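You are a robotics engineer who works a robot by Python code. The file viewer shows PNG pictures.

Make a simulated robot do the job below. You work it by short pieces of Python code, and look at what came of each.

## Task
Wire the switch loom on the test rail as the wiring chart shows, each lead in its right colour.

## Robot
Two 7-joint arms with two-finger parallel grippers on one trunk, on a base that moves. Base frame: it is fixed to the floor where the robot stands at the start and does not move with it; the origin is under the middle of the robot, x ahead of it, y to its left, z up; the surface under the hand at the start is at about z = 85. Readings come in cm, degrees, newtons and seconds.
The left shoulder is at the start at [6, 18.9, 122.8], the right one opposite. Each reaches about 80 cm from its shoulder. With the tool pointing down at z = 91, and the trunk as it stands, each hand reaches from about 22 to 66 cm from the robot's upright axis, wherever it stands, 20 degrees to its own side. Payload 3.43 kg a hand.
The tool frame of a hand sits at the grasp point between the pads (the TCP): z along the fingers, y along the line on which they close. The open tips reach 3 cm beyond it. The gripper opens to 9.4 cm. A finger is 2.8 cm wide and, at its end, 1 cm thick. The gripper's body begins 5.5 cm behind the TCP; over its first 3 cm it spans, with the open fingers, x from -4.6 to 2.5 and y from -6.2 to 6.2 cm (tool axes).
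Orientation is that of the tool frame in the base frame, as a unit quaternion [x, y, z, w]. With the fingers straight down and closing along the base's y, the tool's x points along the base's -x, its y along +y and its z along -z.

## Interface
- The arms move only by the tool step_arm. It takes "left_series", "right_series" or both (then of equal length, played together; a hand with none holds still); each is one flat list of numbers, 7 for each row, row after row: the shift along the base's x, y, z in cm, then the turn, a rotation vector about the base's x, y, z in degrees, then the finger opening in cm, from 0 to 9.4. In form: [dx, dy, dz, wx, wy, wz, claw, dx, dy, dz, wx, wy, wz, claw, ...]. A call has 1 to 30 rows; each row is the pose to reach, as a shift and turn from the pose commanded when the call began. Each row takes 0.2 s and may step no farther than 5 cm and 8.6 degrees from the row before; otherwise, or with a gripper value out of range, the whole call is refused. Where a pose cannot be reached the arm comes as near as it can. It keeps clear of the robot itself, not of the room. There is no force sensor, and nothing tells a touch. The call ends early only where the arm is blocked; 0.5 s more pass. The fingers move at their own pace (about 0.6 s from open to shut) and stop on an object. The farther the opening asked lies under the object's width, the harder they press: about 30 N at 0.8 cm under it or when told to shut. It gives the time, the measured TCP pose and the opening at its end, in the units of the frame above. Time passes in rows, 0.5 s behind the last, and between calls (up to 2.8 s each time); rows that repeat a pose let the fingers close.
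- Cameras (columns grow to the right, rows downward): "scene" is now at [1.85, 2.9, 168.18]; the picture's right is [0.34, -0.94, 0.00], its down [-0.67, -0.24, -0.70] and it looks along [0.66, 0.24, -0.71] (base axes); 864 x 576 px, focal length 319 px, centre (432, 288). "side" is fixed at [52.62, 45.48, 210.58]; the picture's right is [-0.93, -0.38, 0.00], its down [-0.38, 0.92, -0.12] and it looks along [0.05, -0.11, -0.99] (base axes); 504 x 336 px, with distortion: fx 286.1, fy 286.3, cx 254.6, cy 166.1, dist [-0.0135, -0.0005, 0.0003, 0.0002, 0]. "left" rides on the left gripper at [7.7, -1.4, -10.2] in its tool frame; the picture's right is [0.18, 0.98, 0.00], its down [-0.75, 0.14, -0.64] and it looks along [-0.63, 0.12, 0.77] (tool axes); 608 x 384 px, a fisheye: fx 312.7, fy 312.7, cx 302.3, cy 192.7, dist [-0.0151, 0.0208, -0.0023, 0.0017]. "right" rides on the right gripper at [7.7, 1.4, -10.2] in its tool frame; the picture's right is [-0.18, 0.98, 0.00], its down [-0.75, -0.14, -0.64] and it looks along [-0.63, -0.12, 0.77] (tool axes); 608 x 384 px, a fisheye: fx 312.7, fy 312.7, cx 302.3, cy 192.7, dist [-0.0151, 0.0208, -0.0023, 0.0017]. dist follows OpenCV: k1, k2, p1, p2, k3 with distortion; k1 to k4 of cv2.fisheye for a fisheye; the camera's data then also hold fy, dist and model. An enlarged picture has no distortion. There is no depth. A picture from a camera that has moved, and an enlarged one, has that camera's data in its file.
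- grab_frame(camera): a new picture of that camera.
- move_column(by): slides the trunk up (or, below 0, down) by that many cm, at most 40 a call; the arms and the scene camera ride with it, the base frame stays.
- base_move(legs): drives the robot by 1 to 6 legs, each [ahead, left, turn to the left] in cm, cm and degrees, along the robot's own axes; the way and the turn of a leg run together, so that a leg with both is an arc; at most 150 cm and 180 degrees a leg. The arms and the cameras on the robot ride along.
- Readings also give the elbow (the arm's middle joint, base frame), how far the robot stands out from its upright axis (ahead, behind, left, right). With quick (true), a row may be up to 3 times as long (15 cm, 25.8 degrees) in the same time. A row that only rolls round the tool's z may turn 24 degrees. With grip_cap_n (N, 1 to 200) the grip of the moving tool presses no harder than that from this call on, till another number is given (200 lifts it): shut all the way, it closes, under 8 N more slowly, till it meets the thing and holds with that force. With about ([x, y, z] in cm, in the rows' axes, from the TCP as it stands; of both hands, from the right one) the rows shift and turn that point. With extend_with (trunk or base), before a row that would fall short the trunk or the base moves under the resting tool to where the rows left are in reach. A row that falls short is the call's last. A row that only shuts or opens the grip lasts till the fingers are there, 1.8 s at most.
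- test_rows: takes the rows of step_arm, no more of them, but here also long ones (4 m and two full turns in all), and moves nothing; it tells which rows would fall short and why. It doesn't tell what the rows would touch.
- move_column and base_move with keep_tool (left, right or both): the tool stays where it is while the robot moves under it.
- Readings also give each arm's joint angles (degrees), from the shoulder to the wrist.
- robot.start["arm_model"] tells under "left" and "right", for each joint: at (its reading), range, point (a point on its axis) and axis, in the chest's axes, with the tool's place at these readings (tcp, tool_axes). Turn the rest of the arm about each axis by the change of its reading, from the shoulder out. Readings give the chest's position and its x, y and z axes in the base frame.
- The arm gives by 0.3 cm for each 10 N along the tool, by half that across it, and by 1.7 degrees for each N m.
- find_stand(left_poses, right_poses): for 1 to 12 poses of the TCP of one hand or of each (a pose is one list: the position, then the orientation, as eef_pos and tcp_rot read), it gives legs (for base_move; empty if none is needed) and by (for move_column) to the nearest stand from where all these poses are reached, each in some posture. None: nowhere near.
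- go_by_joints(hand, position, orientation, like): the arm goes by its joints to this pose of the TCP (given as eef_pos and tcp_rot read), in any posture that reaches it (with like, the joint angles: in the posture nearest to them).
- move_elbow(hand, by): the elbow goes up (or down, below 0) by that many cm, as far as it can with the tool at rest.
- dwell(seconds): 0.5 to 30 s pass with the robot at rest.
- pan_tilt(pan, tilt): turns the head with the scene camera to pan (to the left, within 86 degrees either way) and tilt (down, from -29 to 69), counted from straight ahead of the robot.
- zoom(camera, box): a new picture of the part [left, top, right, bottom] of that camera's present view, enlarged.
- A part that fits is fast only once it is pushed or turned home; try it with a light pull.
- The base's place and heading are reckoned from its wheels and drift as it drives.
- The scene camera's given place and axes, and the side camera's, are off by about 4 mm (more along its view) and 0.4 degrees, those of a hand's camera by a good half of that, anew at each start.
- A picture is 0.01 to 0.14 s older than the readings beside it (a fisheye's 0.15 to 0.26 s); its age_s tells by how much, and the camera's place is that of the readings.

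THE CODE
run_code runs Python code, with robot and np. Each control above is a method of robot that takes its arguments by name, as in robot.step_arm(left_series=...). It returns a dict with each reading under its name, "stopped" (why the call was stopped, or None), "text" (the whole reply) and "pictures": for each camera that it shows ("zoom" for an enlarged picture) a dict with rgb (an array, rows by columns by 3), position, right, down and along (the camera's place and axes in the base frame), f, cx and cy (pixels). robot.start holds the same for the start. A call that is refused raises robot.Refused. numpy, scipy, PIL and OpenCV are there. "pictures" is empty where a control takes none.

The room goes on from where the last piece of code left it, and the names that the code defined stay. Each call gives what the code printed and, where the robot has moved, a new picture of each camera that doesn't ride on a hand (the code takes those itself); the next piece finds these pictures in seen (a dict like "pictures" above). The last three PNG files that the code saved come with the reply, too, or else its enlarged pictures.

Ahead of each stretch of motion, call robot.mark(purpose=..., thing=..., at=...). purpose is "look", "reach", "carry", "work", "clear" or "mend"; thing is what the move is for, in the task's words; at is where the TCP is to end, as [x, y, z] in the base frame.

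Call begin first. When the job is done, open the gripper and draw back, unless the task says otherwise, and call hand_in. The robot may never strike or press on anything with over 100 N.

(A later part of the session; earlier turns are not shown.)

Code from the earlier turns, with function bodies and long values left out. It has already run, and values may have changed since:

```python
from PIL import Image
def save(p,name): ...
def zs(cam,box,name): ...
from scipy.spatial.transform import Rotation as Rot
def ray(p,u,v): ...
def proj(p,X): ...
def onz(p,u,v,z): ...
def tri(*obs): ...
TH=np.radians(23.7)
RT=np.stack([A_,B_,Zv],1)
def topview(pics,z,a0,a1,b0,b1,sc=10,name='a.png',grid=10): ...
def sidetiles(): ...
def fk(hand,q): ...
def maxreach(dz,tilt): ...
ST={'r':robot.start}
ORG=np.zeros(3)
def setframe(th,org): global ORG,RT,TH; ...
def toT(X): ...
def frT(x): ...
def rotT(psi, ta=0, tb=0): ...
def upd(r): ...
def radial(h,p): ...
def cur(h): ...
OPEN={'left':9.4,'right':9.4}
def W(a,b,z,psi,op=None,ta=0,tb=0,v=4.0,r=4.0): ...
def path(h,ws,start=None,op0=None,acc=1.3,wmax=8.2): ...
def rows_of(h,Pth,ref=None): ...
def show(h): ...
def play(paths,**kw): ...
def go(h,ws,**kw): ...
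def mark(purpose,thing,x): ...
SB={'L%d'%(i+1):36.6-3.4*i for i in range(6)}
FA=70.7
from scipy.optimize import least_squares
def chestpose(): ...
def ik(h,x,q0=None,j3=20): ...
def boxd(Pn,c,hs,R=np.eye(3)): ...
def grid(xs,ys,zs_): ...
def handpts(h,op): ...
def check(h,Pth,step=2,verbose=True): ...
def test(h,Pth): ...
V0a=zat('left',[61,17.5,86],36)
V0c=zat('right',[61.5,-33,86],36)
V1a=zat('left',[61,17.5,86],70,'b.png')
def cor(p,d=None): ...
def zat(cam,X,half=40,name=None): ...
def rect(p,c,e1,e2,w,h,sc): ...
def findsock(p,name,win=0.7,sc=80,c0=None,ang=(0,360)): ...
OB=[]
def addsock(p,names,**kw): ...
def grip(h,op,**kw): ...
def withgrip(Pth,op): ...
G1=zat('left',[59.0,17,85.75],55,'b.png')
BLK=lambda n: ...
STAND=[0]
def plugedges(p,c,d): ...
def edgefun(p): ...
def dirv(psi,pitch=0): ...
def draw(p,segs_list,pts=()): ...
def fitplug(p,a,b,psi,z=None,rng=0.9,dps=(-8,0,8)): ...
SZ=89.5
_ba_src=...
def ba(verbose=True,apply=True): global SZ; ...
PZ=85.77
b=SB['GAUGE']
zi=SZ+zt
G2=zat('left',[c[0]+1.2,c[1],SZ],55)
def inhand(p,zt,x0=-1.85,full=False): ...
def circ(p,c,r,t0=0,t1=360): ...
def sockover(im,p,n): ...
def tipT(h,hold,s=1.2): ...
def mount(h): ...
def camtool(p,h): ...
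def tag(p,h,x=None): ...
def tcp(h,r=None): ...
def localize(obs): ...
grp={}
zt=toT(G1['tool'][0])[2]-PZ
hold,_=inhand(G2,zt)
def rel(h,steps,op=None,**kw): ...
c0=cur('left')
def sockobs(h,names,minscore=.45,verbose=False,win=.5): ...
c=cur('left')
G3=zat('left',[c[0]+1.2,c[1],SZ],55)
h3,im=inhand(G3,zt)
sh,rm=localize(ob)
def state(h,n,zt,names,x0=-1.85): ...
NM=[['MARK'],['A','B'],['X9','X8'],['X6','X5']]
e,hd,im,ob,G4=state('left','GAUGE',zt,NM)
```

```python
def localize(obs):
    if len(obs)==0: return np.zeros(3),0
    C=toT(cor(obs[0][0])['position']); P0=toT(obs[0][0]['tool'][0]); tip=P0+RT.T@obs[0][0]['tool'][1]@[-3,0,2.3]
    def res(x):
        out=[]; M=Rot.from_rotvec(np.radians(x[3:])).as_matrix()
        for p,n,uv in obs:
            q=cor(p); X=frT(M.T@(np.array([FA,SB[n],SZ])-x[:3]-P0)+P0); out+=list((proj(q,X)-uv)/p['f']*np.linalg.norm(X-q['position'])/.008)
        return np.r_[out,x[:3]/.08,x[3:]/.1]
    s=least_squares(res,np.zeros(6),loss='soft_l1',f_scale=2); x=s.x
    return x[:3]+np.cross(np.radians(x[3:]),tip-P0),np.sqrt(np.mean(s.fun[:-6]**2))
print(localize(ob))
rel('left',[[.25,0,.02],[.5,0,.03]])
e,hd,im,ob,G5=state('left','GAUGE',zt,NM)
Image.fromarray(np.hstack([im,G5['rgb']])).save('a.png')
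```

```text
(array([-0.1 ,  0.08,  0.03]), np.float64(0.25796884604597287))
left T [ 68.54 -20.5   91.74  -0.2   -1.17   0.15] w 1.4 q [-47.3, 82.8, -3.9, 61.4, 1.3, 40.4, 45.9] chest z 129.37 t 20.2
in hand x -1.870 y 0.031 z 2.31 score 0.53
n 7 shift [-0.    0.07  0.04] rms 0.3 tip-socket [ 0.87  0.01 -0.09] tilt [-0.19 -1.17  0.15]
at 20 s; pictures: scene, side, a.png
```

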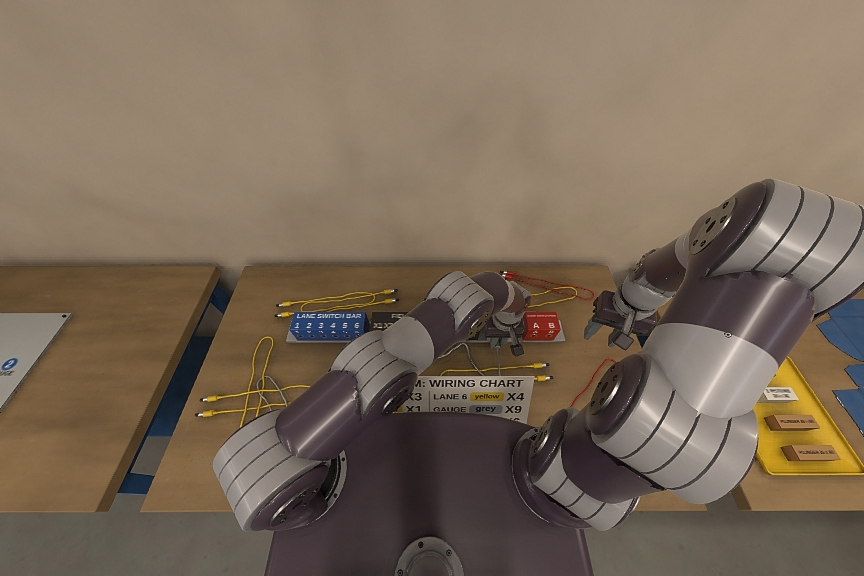

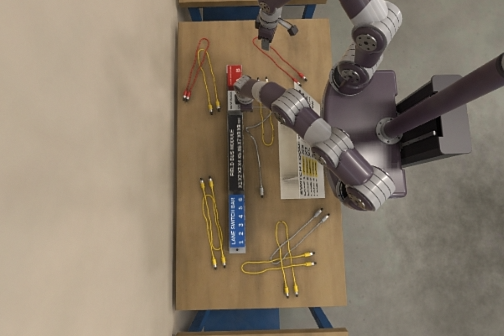

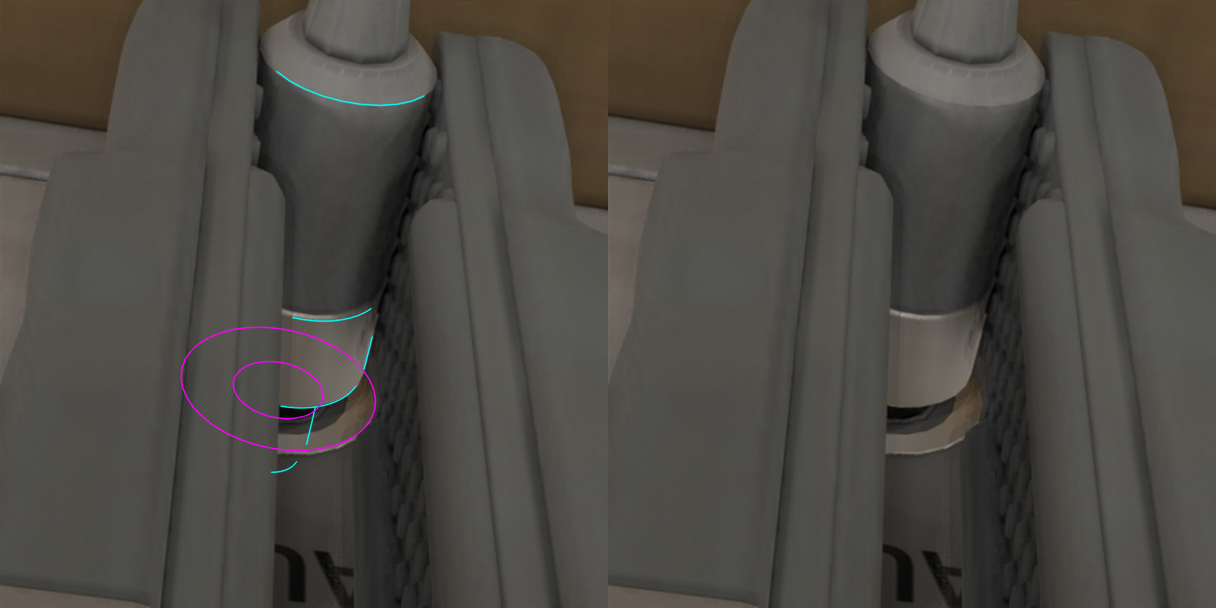

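```python
rel('left',[[.2,0,0],[.35,0,0]])
e,hd,im,ob,G6=state('left','GAUGE',zt,NM)
Image.fromarray(np.hstack([im,G6['rgb']])).save('a.png')
```

```text
left T [ 68.87 -20.45  91.78  -0.26  -1.09   0.01] w 1.4 q [-46.9, 83.3, -4.1, 60.6, 1.4, 40.9, 45.4] chest z 129.27 t 21.2
in hand x -1.792 y 0.029 z 2.31 score 0.35
n 7 shift [ 0.09  0.01 -0.01] rms 0.4 tip-socket [ 1.2   0.01 -0.1 ] tilt [-0.26 -1.09  0.01]
at 21 s; pictures: scene, side, a.png
```

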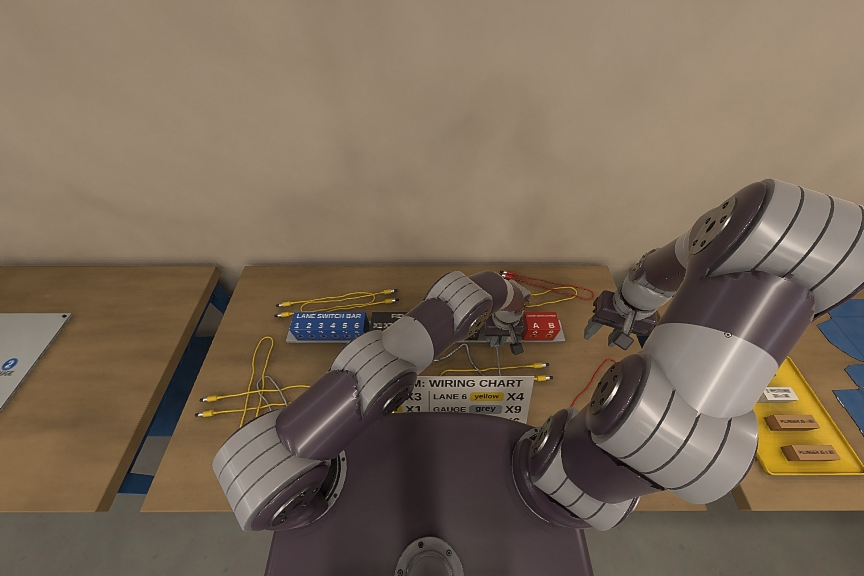

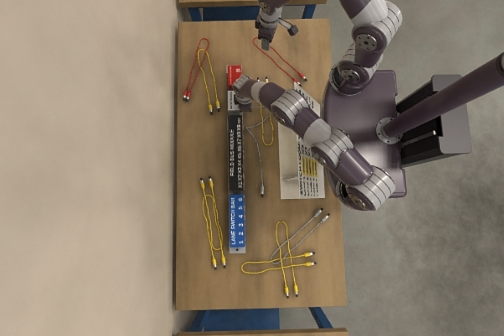

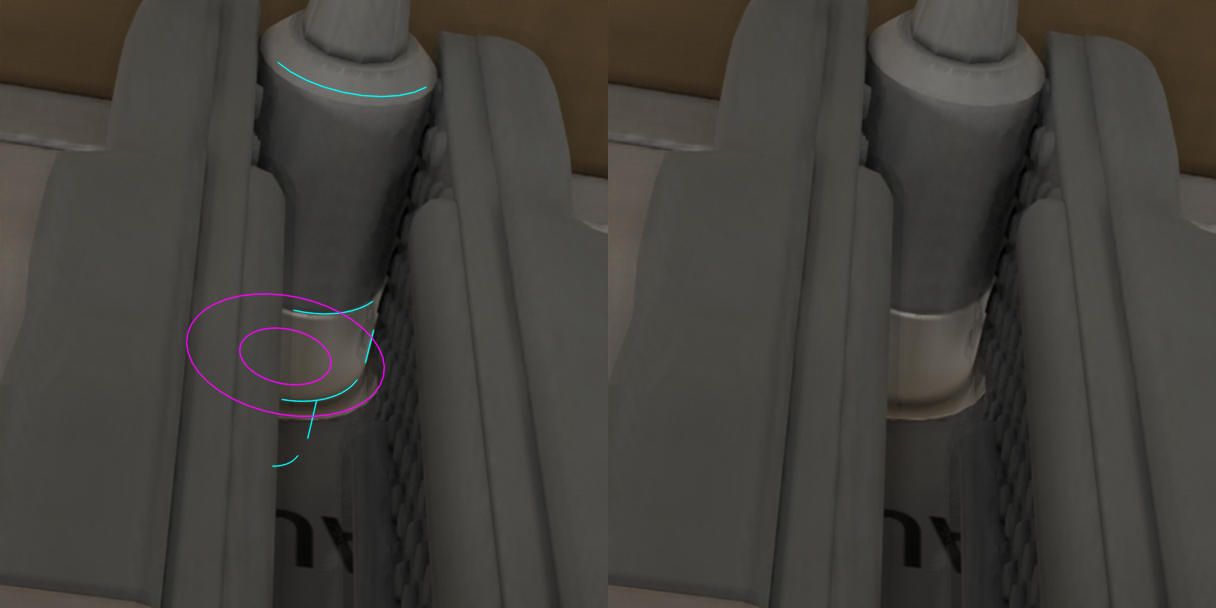

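```python
rel('left',[[-.45,0,-.04],[-.85,0,-.08]])
e,hd,im,ob,G7=state('left','GAUGE',zt,NM); print(tipT('left',hold)+localize(ob)[0]-[FA,SB['GAUGE'],SZ])
Image.fromarray(np.hstack([im,G7['rgb']])).save('a.png')
def look(a0=30,a1=101,b0=-62,b1=62,name='b.png',sc=10,z=None):
    tl=[]
    for x in (165,250):
        for y in (15,75,135,195,255):
            tl.append(robot.zoom(camera='side',box=[x,y,x+96,y+64])['pictures']['zoom'])
    th,o=TH,ORG.copy(); setframe(*SIDEFR)
    out=topview(tl,86.35 if z is None else z,a0,a1,b0,b1,sc=sc,name=name); setframe(th,o); return tl
# the side camera's own table frame: match its rail corners to the hand cameras' model
SIDEFR=(np.radians(23.7),np.zeros(3))
look(50,82,-45,45,sc=14);
```

```text
left T [ 68.83 -20.5   91.81  -0.18  -0.27  -0.31] w 1.4 q [-47.4, 81.9, -3.4, 62.5, 0.5, 38.7, 46.7] chest z 129.25 t 22.0
in hand x -1.793 y 0.031 z 2.31 score 0.36
n 7 shift [ 0.1   0.07 -0.07] rms 0.4 tip-socket [ 1.2   0.01 -0.09] tilt [-0.18 -0.27 -0.31]
[ 1.28  0.02 -0.09]
at 22 s; pictures: scene, side, a.png, b.png
```

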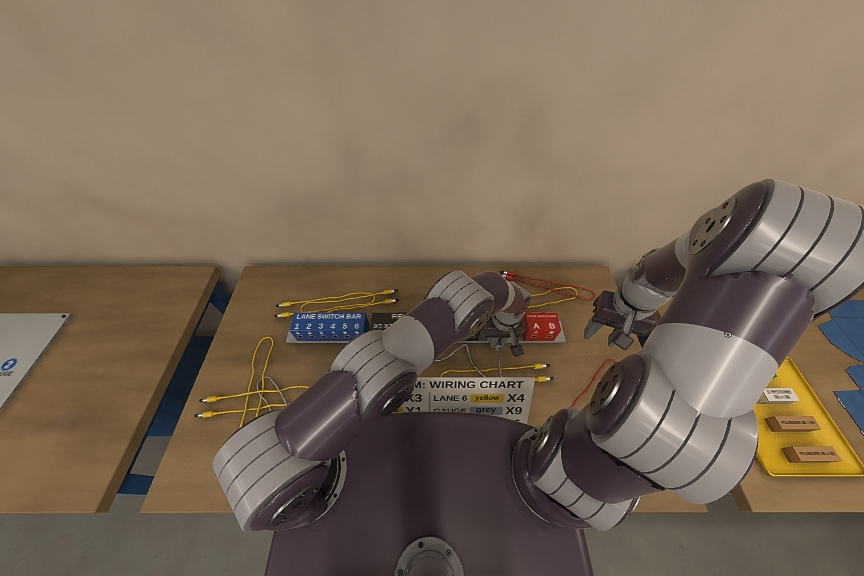

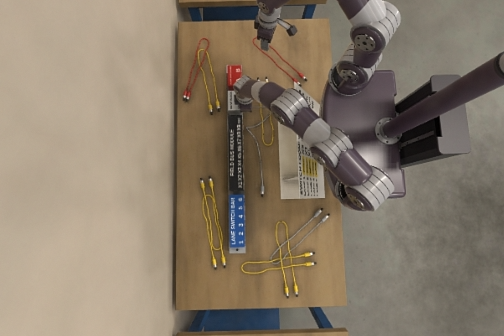

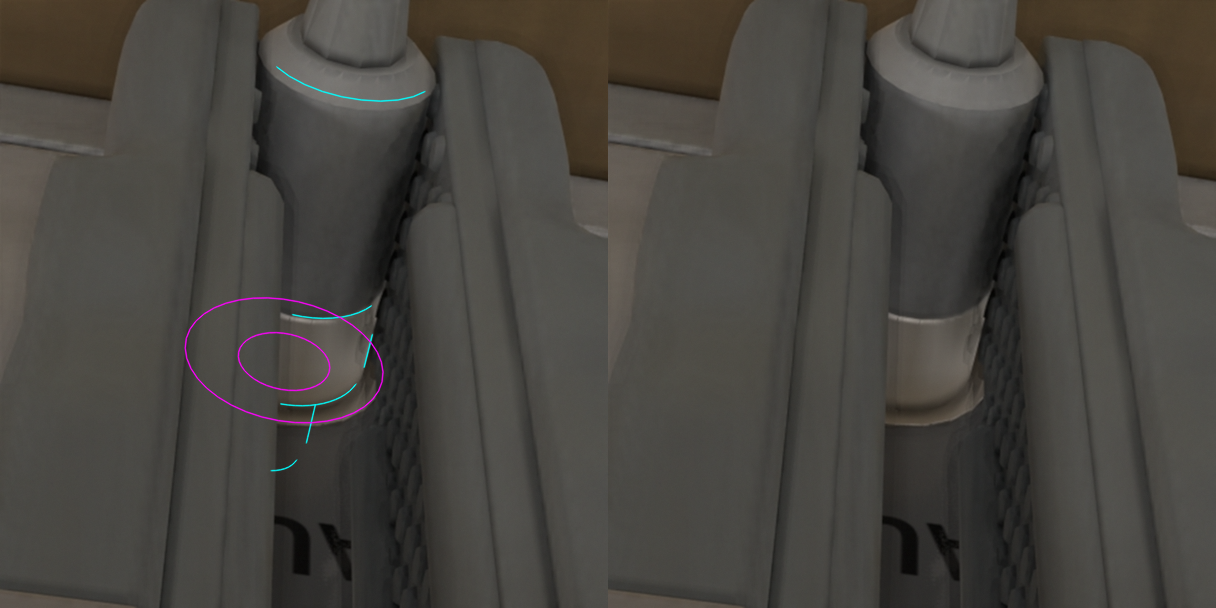

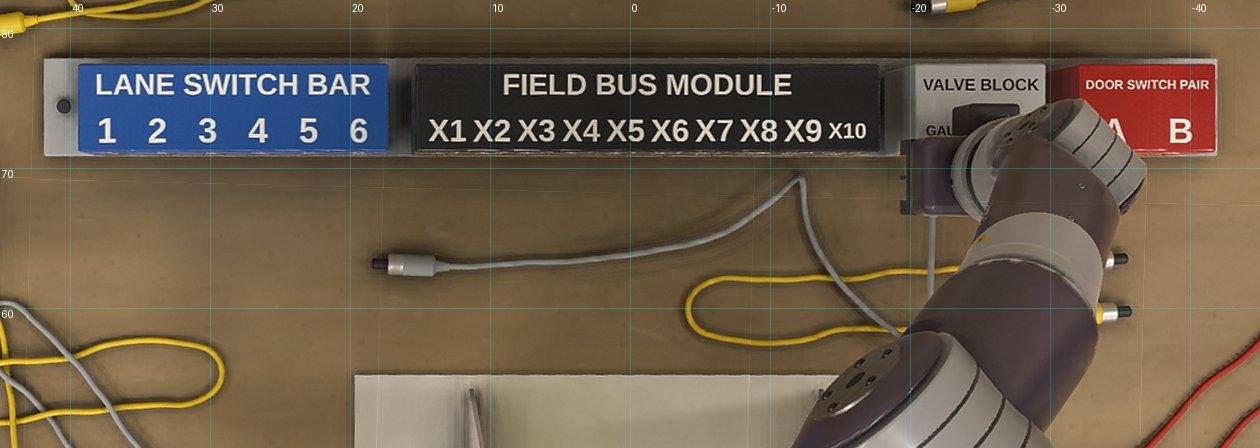

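```python
DONE={'GAUGE':'grey'}
PZH={'left':85.82,'right':85.80}
def leave(h,ws,op=2.25,dry=False):
    c=cur(h); first=np.r_[c,op]
    p=path(h,[W(c[0]-.1,c[1],c[2]+5.5,c[3],op=op,ta=c[4],tb=c[5],v=2.5,r=2.5)]+ws,op0=op); p=np.vstack([first,p])
    d,e=check(h,p[3:])
    if dry: return p
    assert d>0.8 and e<0.3,(d,e)
    return play({h:p})
def gc(x,back=1.85): return np.array(x[:2])-back*dirv(x[2])[:2]
def hoverfit(h,x,name='a.png',rng=0.9,dps=(-8,0,8),z=None):
    g=gc(x,1.3); V=zat(h,[*g,PZ],60); xx,im=fitplug(V,*x,rng=rng,dps=dps,z=z)
    full=robot.grab_frame(camera=h)['pictures'][h]['rgb']; full=np.array(Image.fromarray(full).resize((963,608),Image.LANCZOS))
    Image.fromarray(np.hstack([im,full])).resize((1178,456),Image.LANCZOS).save(name); return xx
x=[62.9,17.2,88]; g=gc(x)
mark('reach','grey lead, second plug',[*g,88.2])
leave('left',[W(65,-5,99,30,op=3.2,r=6),W(63,13,98,80,r=4),W(*g,94.5,88,v=2.5)])
x=hoverfit('left',x)
zs('scene',[400,300,580,400],'b.png');
```

```text
check left rows 13 ikerr 0.00 j6max 40 j7 49..96 j2min 42 [(('finger', 'blocks'), (1.3, 0)), (('cam', 'chart'), (4.9, 4)), (('body', 'gus1'), (6.0, 10)), (('body', 'chart'), (6.3, 8))]
left T [62.55 15.55 94.62 88.31 -0.06 -0.01] w 3.1 q [-4.6, 35.8, 37.9, 106.3, 2.9, 0.0, 89.9] chest z 128.18 t 25.9
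   rows 16 err [-0.28  0.2   0.12  0.31 -0.06 -0.01]
plug front [62.66 17.19 88.05] score 0.71
at 26 s; pictures: scene, side, a.png, b.png
```

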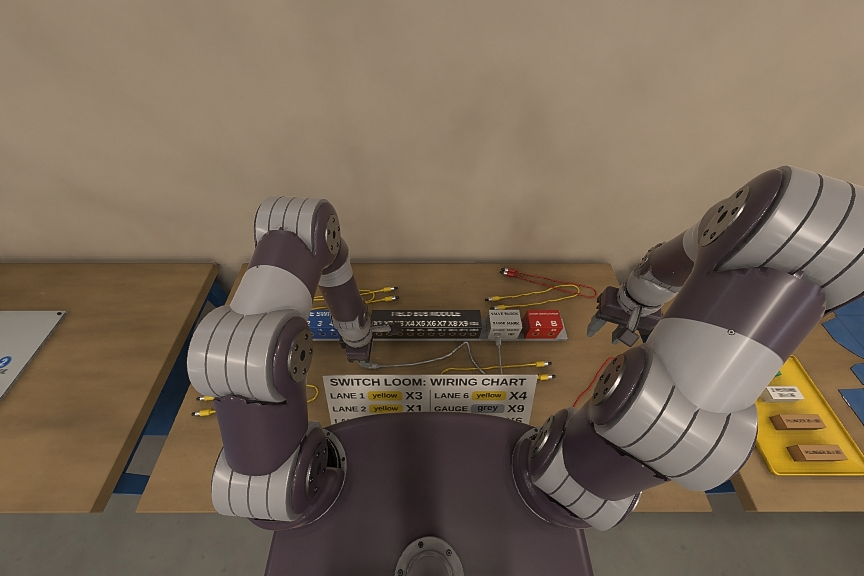

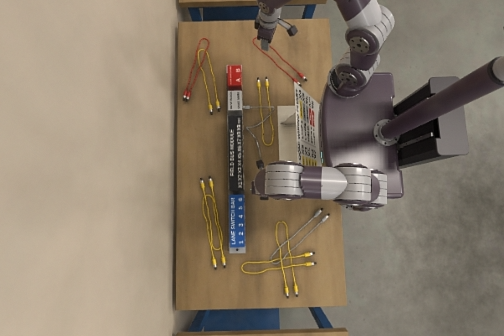

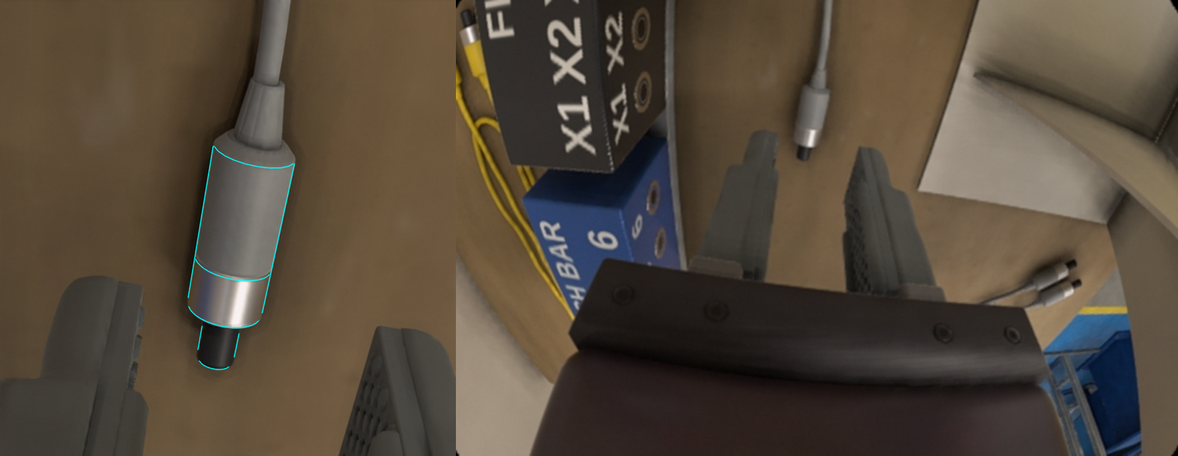

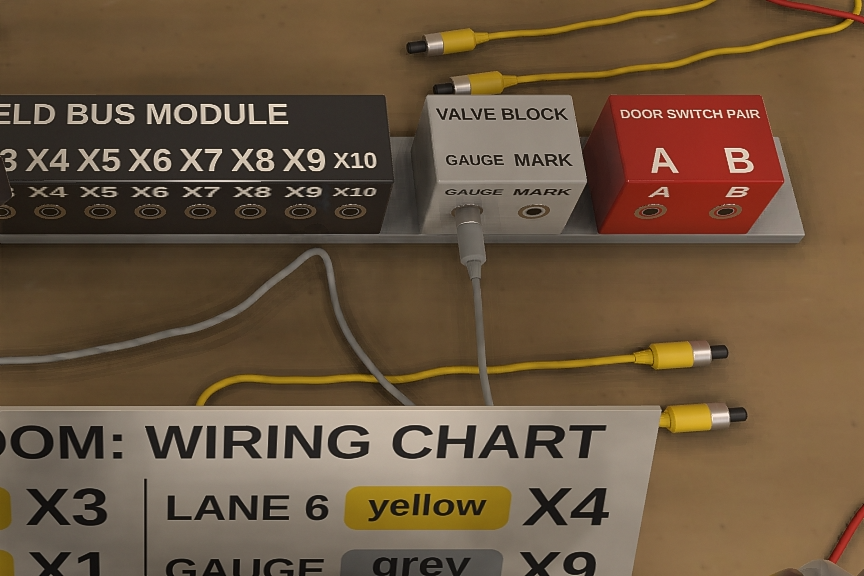

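```python
HOLD={}
def pick(h,x,op=3.0,z=88.2,back=1.85,ta=0,tb=0,zp=None):
    g=gc(x,back); c=cur(h); psi=c[3]+(x[2]-c[3]+180)%360-180
    lean=np.radians([ta,tb]); g=g-2.35*np.sin(lean)
    p=path(h,[W(*(g-2.8*np.sin(lean)),z+2.8,psi,op=op,v=2.5,r=2,ta=ta,tb=tb),W(*g,z,psi,v=1.5,ta=ta,tb=tb)])
    r=play({h:withgrip(np.vstack([p,p[-1:]]),0.3)})
    zz=(cur(h)[2]+toT(r[h+'_eef_pos'])[2])/2; zt=zz-(PZH[h] if zp is None else zp); c=cur(h)
    G=zat(h,[*(c[:2]+1.2*dirv(c[3])[:2]),PZ],55); hd,im=inhand(G,zt,-back); HOLD[h]=hd
    assert 1.25<r[h+'_gripper_width']<1.55,r[h+'_gripper_width']
    return im
def pre(h,n,gap=.75):
    hd=HOLD[h]; return np.array([FA-gap-1.2+hd[0],SB[n]-hd[1],SZ+hd[2]])
def carry(h,n,ws,dry=False,gap=.75,up=4.5,minc=.8):
    t=pre(h,n,gap)
    p=path(h,ws+[W(t[0]-.6,t[1],t[2]+up,0,v=3.5,r=2.5),W(*t,0,v=1.6)])
    d,e=check(h,p[2:])
    if dry: test(h,p); return p
    assert d>minc and e<0.3,(d,e)
    return play({h:p})
def free_groups(h,n):
    c=cur(h); lo,hi=(-3.0,4.4) if h=='left' else (-4.4,3.0); out=[]
    for m in SB:
        d=SB[m]-c[1]
        if m in DONE or m==n or lo<d<hi or abs(d)>19: continue
        out.append([m])
    return out
def state(h,n,name='a.png',refit=True,extra=None):
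    c=cur(h); hd=HOLD[h]; G=zat(h,[c[0]+1.6,c[1],c[2]-hd[2]],55); hd2,im=inhand(G,hd[2],hd[0])
    if refit: HOLD[h]=hd=hd2
    ob=sockobs(h,free_groups(h,n),minscore=.6); sh,rm=localize(ob)
    if rm>1.2 and len(ob)>2:
        tr=[localize(ob[:i]+ob[i+1:]) for i in range(len(ob))]; i=int(np.argmin([t[1] for t in tr])); sh,rm=tr[i]; ob=ob[:i]+ob[i+1:]
    e=tipT(h,hd)+sh-[FA,SB[n],SZ]
    print([o[1] for o in ob],'shift',sh,'rms %.1f'%rm,'| tip-socket',e,'ang',c[3:])
    q=dict(G); q['rgb']=im; cc=np.array([FA,SB[n],SZ])-sh
    im=draw(q,[([circ(G,cc,.44),circ(G,cc-[.04,0,0],.95)],(255,0,255))])
    full=robot.grab_frame(camera=h)['pictures'][h]['rgb']; full=np.array(Image.fromarray(full).resize((963,608),Image.LANCZOS))
    if name: Image.fromarray(np.hstack([im,full])).resize((1178,456),Image.LANCZOS).save(name)
    return e,ob
mark('reach','grey lead, second plug',[*gc(x),88.2])
im=pick('left',x)
mark('carry','grey lead to X9',pre('left','X9'))
c=cur('left')
carry('left','X9',[W(c[0],c[1]-.5,96,c[3]-3,v=2.5,r=3),W(64,1,98,30,v=3.5,r=5)])
e,ob=state('left','X9')
```

```text
left T [62.63 15.34 88.13 87.69  0.02  0.12] w 1.38 q [-5.1, 49.2, 39.2, 96.9, 1.8, -5.3, 90.9] chest z 128.67 t 27.8
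   rows 7 err [ 0.03 -0.   -0.07 -0.36  0.02  0.12]
in hand x -1.525 y 0.040 z 2.30 score 0.45
check left rows 15 ikerr 0.00 j6max 24 j7 40..91 j2min 43 [(('finger', 'blocks'), (2.1, 14)), (('body', 'blocks'), (4.0, 14)), (('cam', 'chart'), (4.0, 8)), (('cam', 'gus2'), (5.3, 14))]
left T [ 67.16 -10.68  91.66   0.27  -0.47   0.04] w 1.38 q [-40.3, 68.9, 4.6, 85.6, 0.8, 21.1, 39.6] chest z 129.54 t 31.7
   rows 17 err [-0.07 -0.21 -0.14  0.27 -0.47  0.04]
in hand x -1.559 y 0.010 z 2.30 score 0.51
['X3', 'X4', 'X5', 'X6', 'X7', 'MARK'] shift [0.12 0.08 0.14] rms 0.4 | tip-socket [-0.68 -0.14 -0.03] ang [ 0.27 -0.47  0.04]
at 32 s; pictures: scene, side, a.png
```

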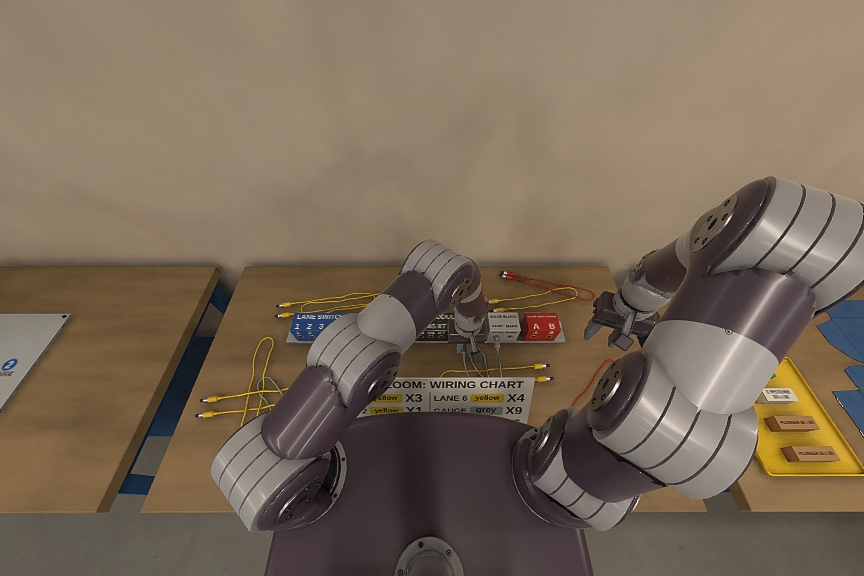

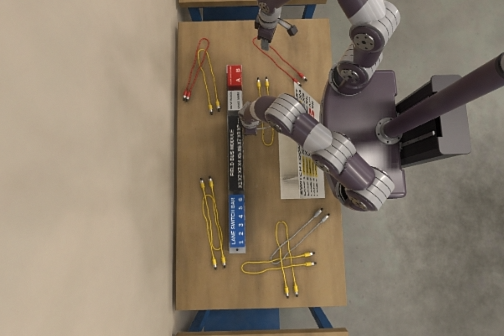

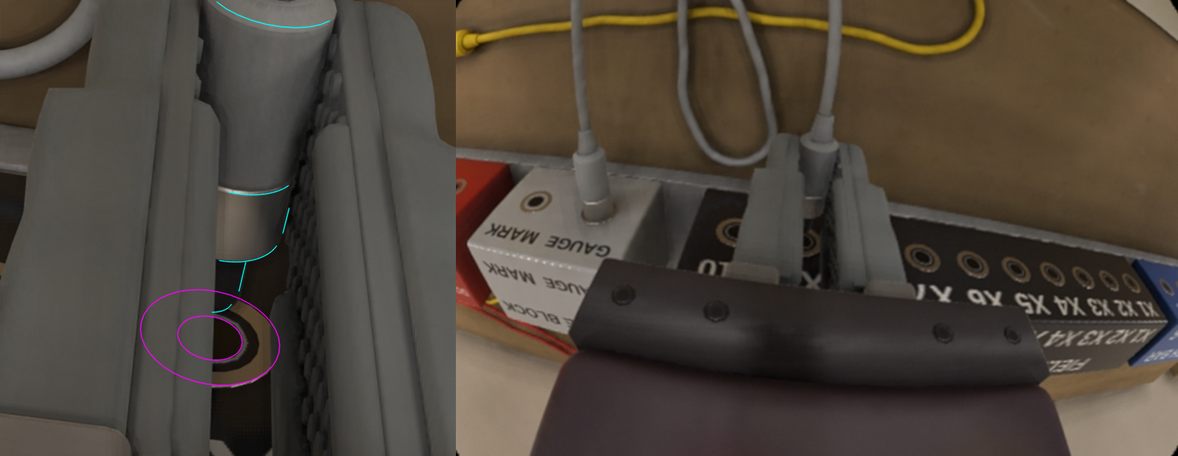

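```python
e,ob=state('left','X9',name=None)
print(cur('left'),toT(ST['r']['left_eef_pos']), ob[0][0]['age_s'])
print([ (k,v['age_s']) for k,v in seen.items()])
```

```text
in hand x -1.560 y 0.010 z 2.30 score 0.50
['X3', 'X4', 'X5', 'X6', 'X7', 'MARK'] shift [0.12 0.08 0.14] rms 0.4 | tip-socket [-0.68 -0.14 -0.03] ang [ 0.27 -0.47  0.04]
[ 67.16 -10.68  91.66   0.27  -0.47   0.04] [ 67.16 -10.62  91.75] 0.224
[('scene', 0.111), ('side', 0.117)]
at 32 s; pictures: 246_zoom.png, 248_zoom.png, 250_zoom.png
```

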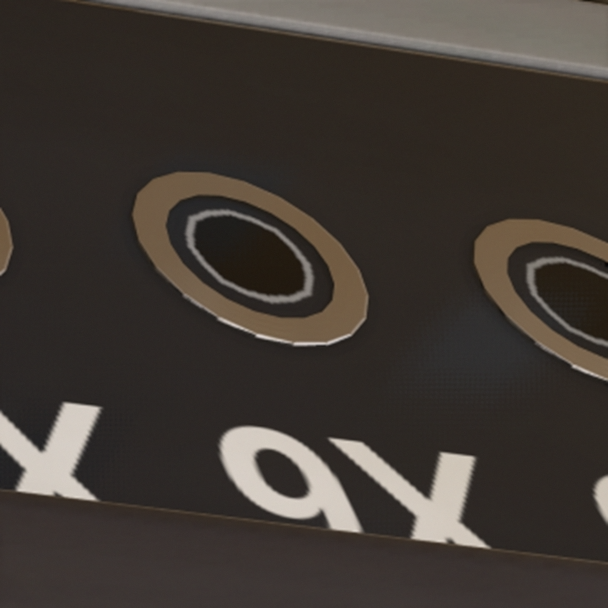

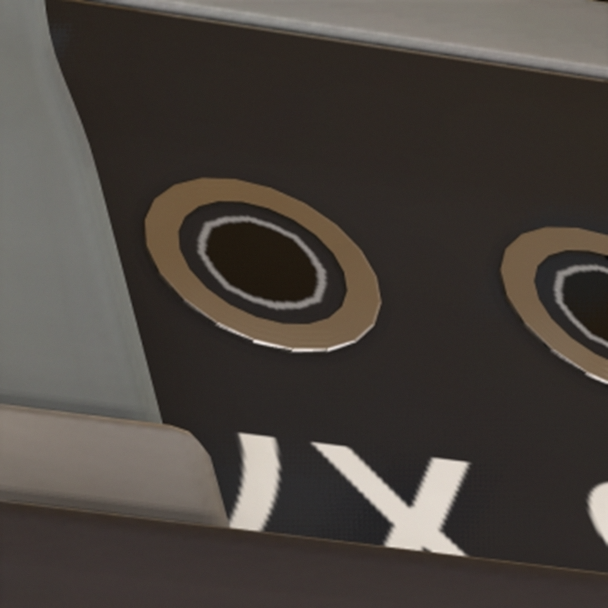

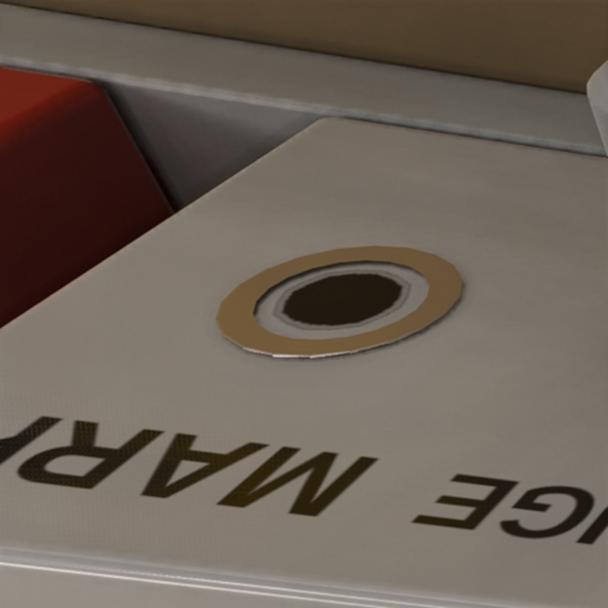

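```python
upd(robot.dwell(seconds=0.5))
e,ob=state('left','X9')
print(cur('left'),toT(ST['r']['left_eef_pos']))
```

```text
in hand x -1.524 y 0.049 z 2.30 score 0.51
['X3', 'X4', 'X5', 'X6', 'X7', 'MARK'] shift [0.11 0.07 0.08] rms 0.3 | tip-socket [-0.73 -0.1  -0.06] ang [ 0.31 -0.48  0.05]
[ 67.16 -10.66  91.68   0.31  -0.48   0.05] [ 67.17 -10.61  91.77]
at 32 s; pictures: scene, side, a.png
```

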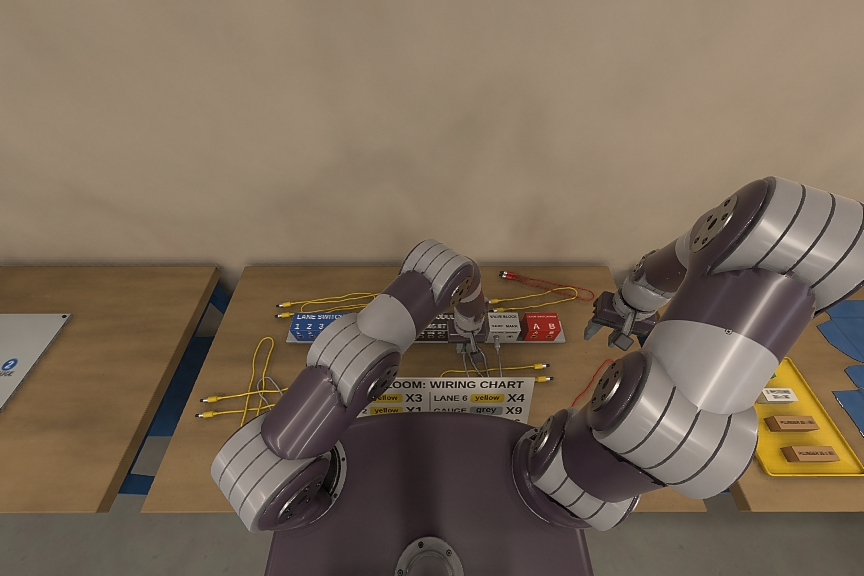

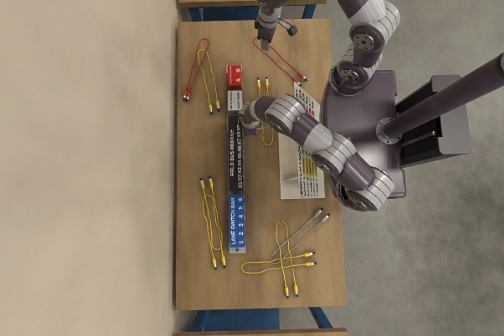

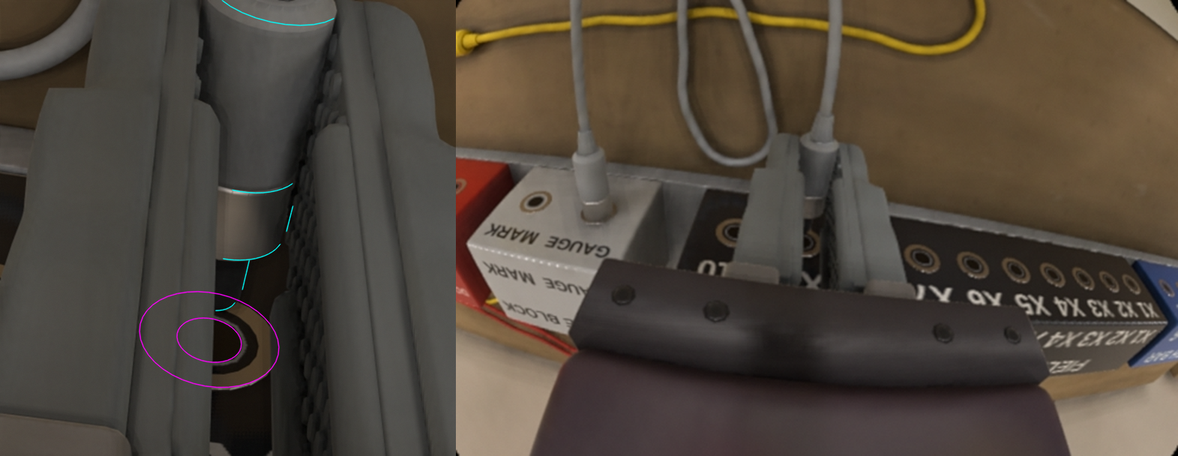

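```python
HOME=1.22
def push(h,n,e,over=.66,pull=.22):
    db,dz=-e[1],-e[2]; g=-e[0]; tot=g+HOME+over
    st=[[min(.3,g*.45),db,dz],[g+.1,db,dz],[g+.8,db,dz],[tot-.35,db,dz],[tot,db,dz],[tot,db,dz],[g+HOME+.15,db,dz],[g+HOME-pull,db,dz]]
    rel(h,st)
    e2,ob=state(h,n,refit=False)
    ok=e2[0]>1.08; print('SEATED' if ok else 'NOT SEATED')
    return ok
mark('work','grey plug into X9',pre('left','X9',-1.2))
if push('left','X9',e): DONE['X9']='grey'
```

```text
left T [ 69.1  -10.65  91.81   0.17   0.01   0.02] w 1.38 q [-38.8, 70.3, 3.7, 82.6, 0.0, 23.3, 38.8] chest z 129.54 t 34.0
in hand x -1.705 y 0.168 z 2.30 score 0.36
['X3', 'X4', 'X5', 'X6', 'X7', 'MARK'] shift [0.01 0.2  0.03] rms 0.4 | tip-socket [1.14 0.03 0.05] ang [0.17 0.01 0.02]
SEATED
at 34 s; pictures: scene, side, a.png
```

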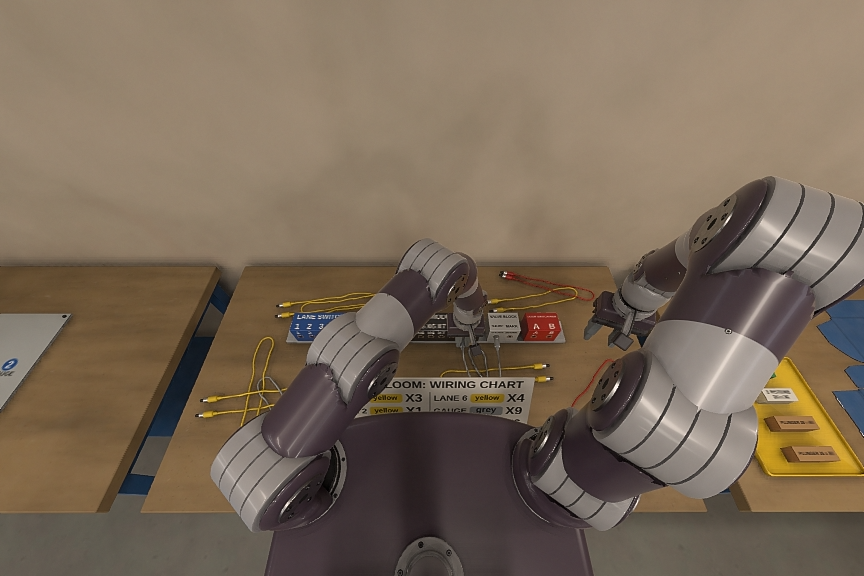

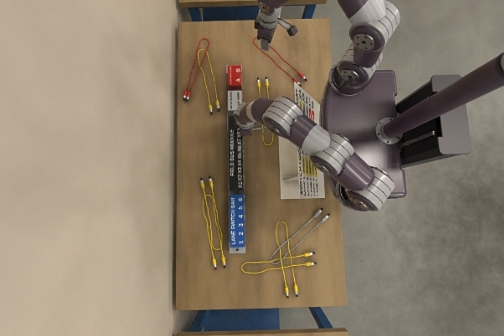

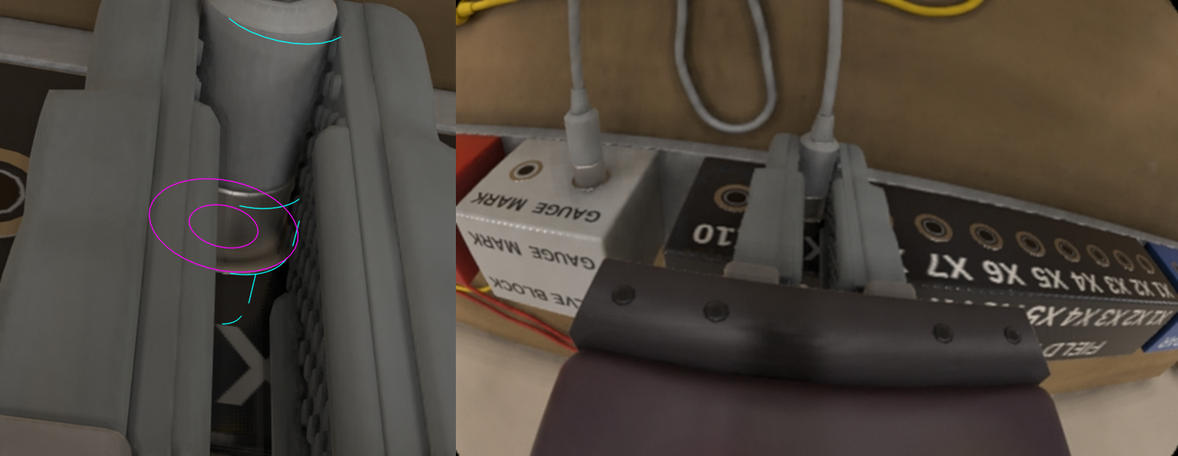

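```python
def state(h,n,name='a.png',refit=True):
    c=cur(h); hd=HOLD[h]; G=zat(h,[c[0]+1.3,c[1],c[2]-hd[2]],58)
    if refit:
        hd2,im=inhand(G,hd[2],hd[0]); HOLD[h]=hd=hd2
    else: im=G['rgb']
    ob=sockobs(h,free_groups(h,n),minscore=.6); sh,rm=localize(ob)
    if rm>1.2 and len(ob)>2:
        tr=[localize(ob[:i]+ob[i+1:]) for i in range(len(ob))]; i=int(np.argmin([t[1] for t in tr])); sh,rm=tr[i]; ob=ob[:i]+ob[i+1:]
    e=tipT(h,hd)+sh-[FA,SB[n],SZ]
    print([o[1] for o in ob],'shift',sh,'rms %.1f'%rm,'| tip-socket',e,'D %.2f'%(e[0]+.9*e[2]),'ang',c[3:])
    q=dict(G); q['rgb']=im; cc=np.array([FA,SB[n],SZ])-sh
    if refit: im=draw(q,[([circ(G,cc,.44),circ(G,cc-[.04,0,0],.95)],(255,0,255))])
    full=robot.grab_frame(camera=h)['pictures'][h]['rgb']; full=np.array(Image.fromarray(full).resize((963,608),Image.LANCZOS))
    if name: Image.fromarray(np.hstack([im,full])).resize((1178,456),Image.LANCZOS).save(name)
    return e,ob
def push(h,n,e,over=.66,pull=.22,name='b.png'):
    db,dz=-e[1],-e[2]; g=-e[0]; tot=g+HOME+over
    rel(h,[[min(.3,g*.45),db,dz],[g+.1,db,dz],[g+.8,db,dz],[tot-.35,db,dz],[tot,db,dz],[tot,db,dz],[g+HOME+.15,db,dz],[g+HOME-pull,db,dz]])
    e2,ob=state(h,n,refit=False,name=name)
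    ok=e2[0]+.9*e2[2]>1.08; print('SEATED' if ok else 'NOT SEATED')
    return ok
V=zat('right',[61.5,-33,PZ],36); x,im=fitplug(V,59.5,-34.3,-88); x2,im2=fitplug(V,63.3,-34.1,-88)
g=gc(x,2)
pl=leave('left',[W(66,10,101,5,op=3.2,r=8),W(66,50,105,50)],dry=True)
pr=path('right',[W(g[0],g[1]-1,100,-75,op=3.2,r=4),W(*g,94.5,x[2],v=2.5)]); check('right',pr)
pr=np.vstack([np.tile(np.r_[cur('right'),OPEN['right']],(3,1)),pr])
mark('reach','yellow lead in front of the rail, first plug',[*g,88.2])
play({'left':pl,'right':pr})
x=hoverfit('right',x)
```

```text
plug front [ 59.64 -34.75 -86.16] score 0.68
plug front [ 63.42 -34.49 -86.06] score 0.67
check left rows 17 ikerr 0.00 j6max 37 j7 4..38 j2min 35 [(('finger', 'blocks'), (1.2, 0)), (('cam', 'chart'), (4.1, 6)), (('body', 'blocks'), (9.6, 0)), (('cam', 'gus2'), (9.7, 0))]
check right rows 10 ikerr 0.00 j6max 26 j7 -10..59 j2min 17 [(('cam', 'chart'), (5.1, 6)), (('finger', 'blocks'), (8.0, 9)), (('body', 'blocks'), (8.7, 9)), (('wrist', 'chart'), (8.9, 9))]
left T [ 65.95  50.21 104.94  50.12  -0.05  -0.1 ] w 3.2 q [45.2, 51.2, 1.9, 91.9, 0.1, 35.0, 4.7] chest z 128.98 t 39.3
   rows 20 err [-0.05  0.21 -0.06  0.12 -0.05 -0.1 ]
right T [ 59.35 -32.43  94.67 -86.08   0.07  -0.01] w 3.3 q [26.6, 29.6, 50.9, 97.6, 1.7, 1.8, 57.8] chest z 128.98 t 39.3
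   rows 20 err [-0.16  0.32  0.17  0.08  0.07 -0.01]
plug front [ 59.55 -34.59 -86.19] score 0.73
at 39 s; pictures: scene, side, a.png
```

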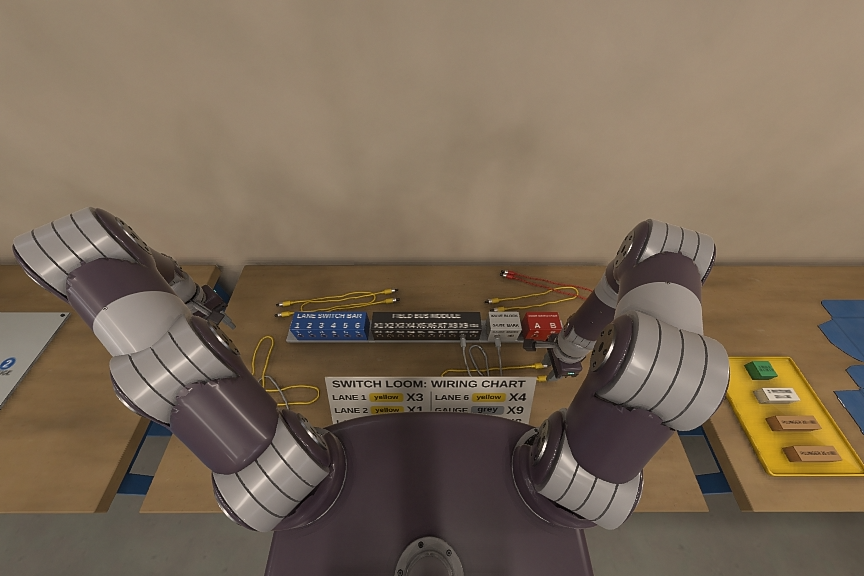

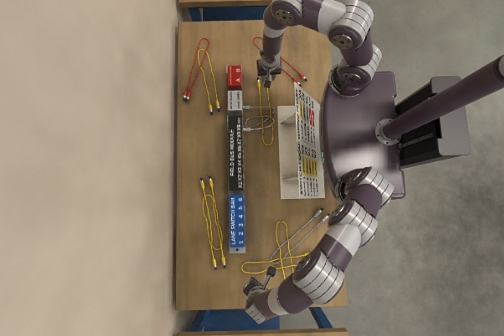

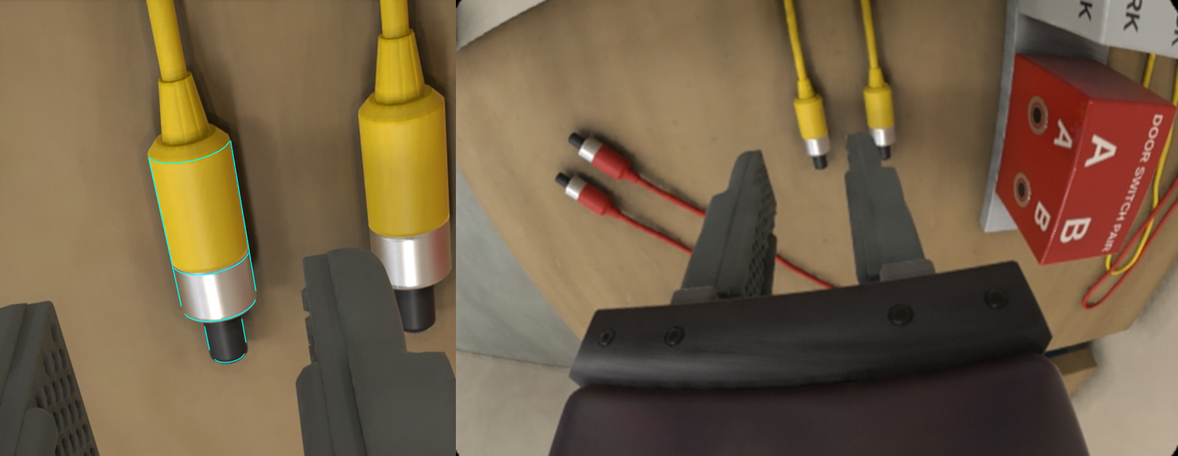

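```python
exec(_ba_src.replace('[.025,.025,.025,.07,.07,.07]','[.06,.06,.06,.09,.09,.09]').replace('/0.012)','/0.008)'))
OB+=ob
for o in (G3,): pass
OB+=sockobs('right',[['A'],['B']],verbose=True)
ba()
x=hoverfit('right',x,rng=.3,dps=(0,))
mark('reach','yellow lead, first plug',[*gc(x,2),88.2])
im=pick('right',x,back=2.0)
OB+=sockobs('right',[['A'],['B']],verbose=True)
save({'rgb':im},'b.png')
c=cur('right')
mark('carry','yellow lead to X4',pre('right','X4'))
ws=[W(c[0]+.3,c[1]-1,95,c[3],v=2.5,r=3),W(63,-35,110,-60,v=3,r=7),W(65,-14,110,-15,v=3,r=7),W(65.5,2,102,0,v=3,r=4)]
carry('right','X4',ws)
e,ob=state('right','X4')
```

```text
A db 0.08 dz 0.08 score 0.92
B db 0.09 dz 0.07 score 0.87
left [ 0.13  0.06 -0.17 -0.19 -0.12  0.02] +- [0.05 0.04 0.04 0.06 0.09 0.08]
right [ 0.04  0.18  0.01 -0.14  0.04 -0.21] +- [0.08 0.1  0.09 0.15 0.14 0.12]
rail [-0.02 -0.   -0.  ] +- [0.04 0.05 0.09] blk [-0.02 -0.02 -0.04 -0.05  0.  ] rms 0.61 viewmax [0.08 0.05 0.05 0.04 0.03 0.04]
plug front [ 59.56 -34.59 -86.18] score 0.72
right T [ 59.46 -32.75  88.13 -86.09  -0.16   0.06] w 1.4 q [26.9, 38.8, 59.3, 81.8, 0.5, 0.3, 58.8] chest z 128.95 t 41.2
   rows 7 err [ 0.04 -0.16 -0.07  0.08 -0.16  0.06]
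in hand x -1.859 y 0.012 z 2.31 score 0.49
A db -0.04 dz -0.04 score 0.99
B db -0.03 dz -0.04 score 1.01
check right rows 24 ikerr 0.00 j6max 22 j7 28..58 j2min 18 [(('finger', 'blocks'), (2.4, 23)), (('cam', 'chart'), (3.3, 18)), (('body', 'blocks'), (4.1, 23)), (('bump', 'blocks'), (5.9, 23))]
right T [66.95  4.64 91.7  -0.17  0.16 -0.02] w 1.4 q [-36.3, 46.8, 43.2, 67.7, -0.3, 22.0, 36.8] chest z 128.55 t 47.0
   rows 26 err [ 0.06  0.08 -0.11 -0.17  0.16 -0.02]
in hand x -1.828 y -0.028 z 2.31 score 0.45
['L5', 'L6', 'X1', 'X2', 'X6', 'X7', 'X8', 'X10'] shift [-0.1   0.04 -0.05] rms 0.3 | tip-socket [-0.81  0.07 -0.15] D -0.94 ang [-0.17  0.16 -0.02]
at 47 s; pictures: scene, side, b.png, a.png
```

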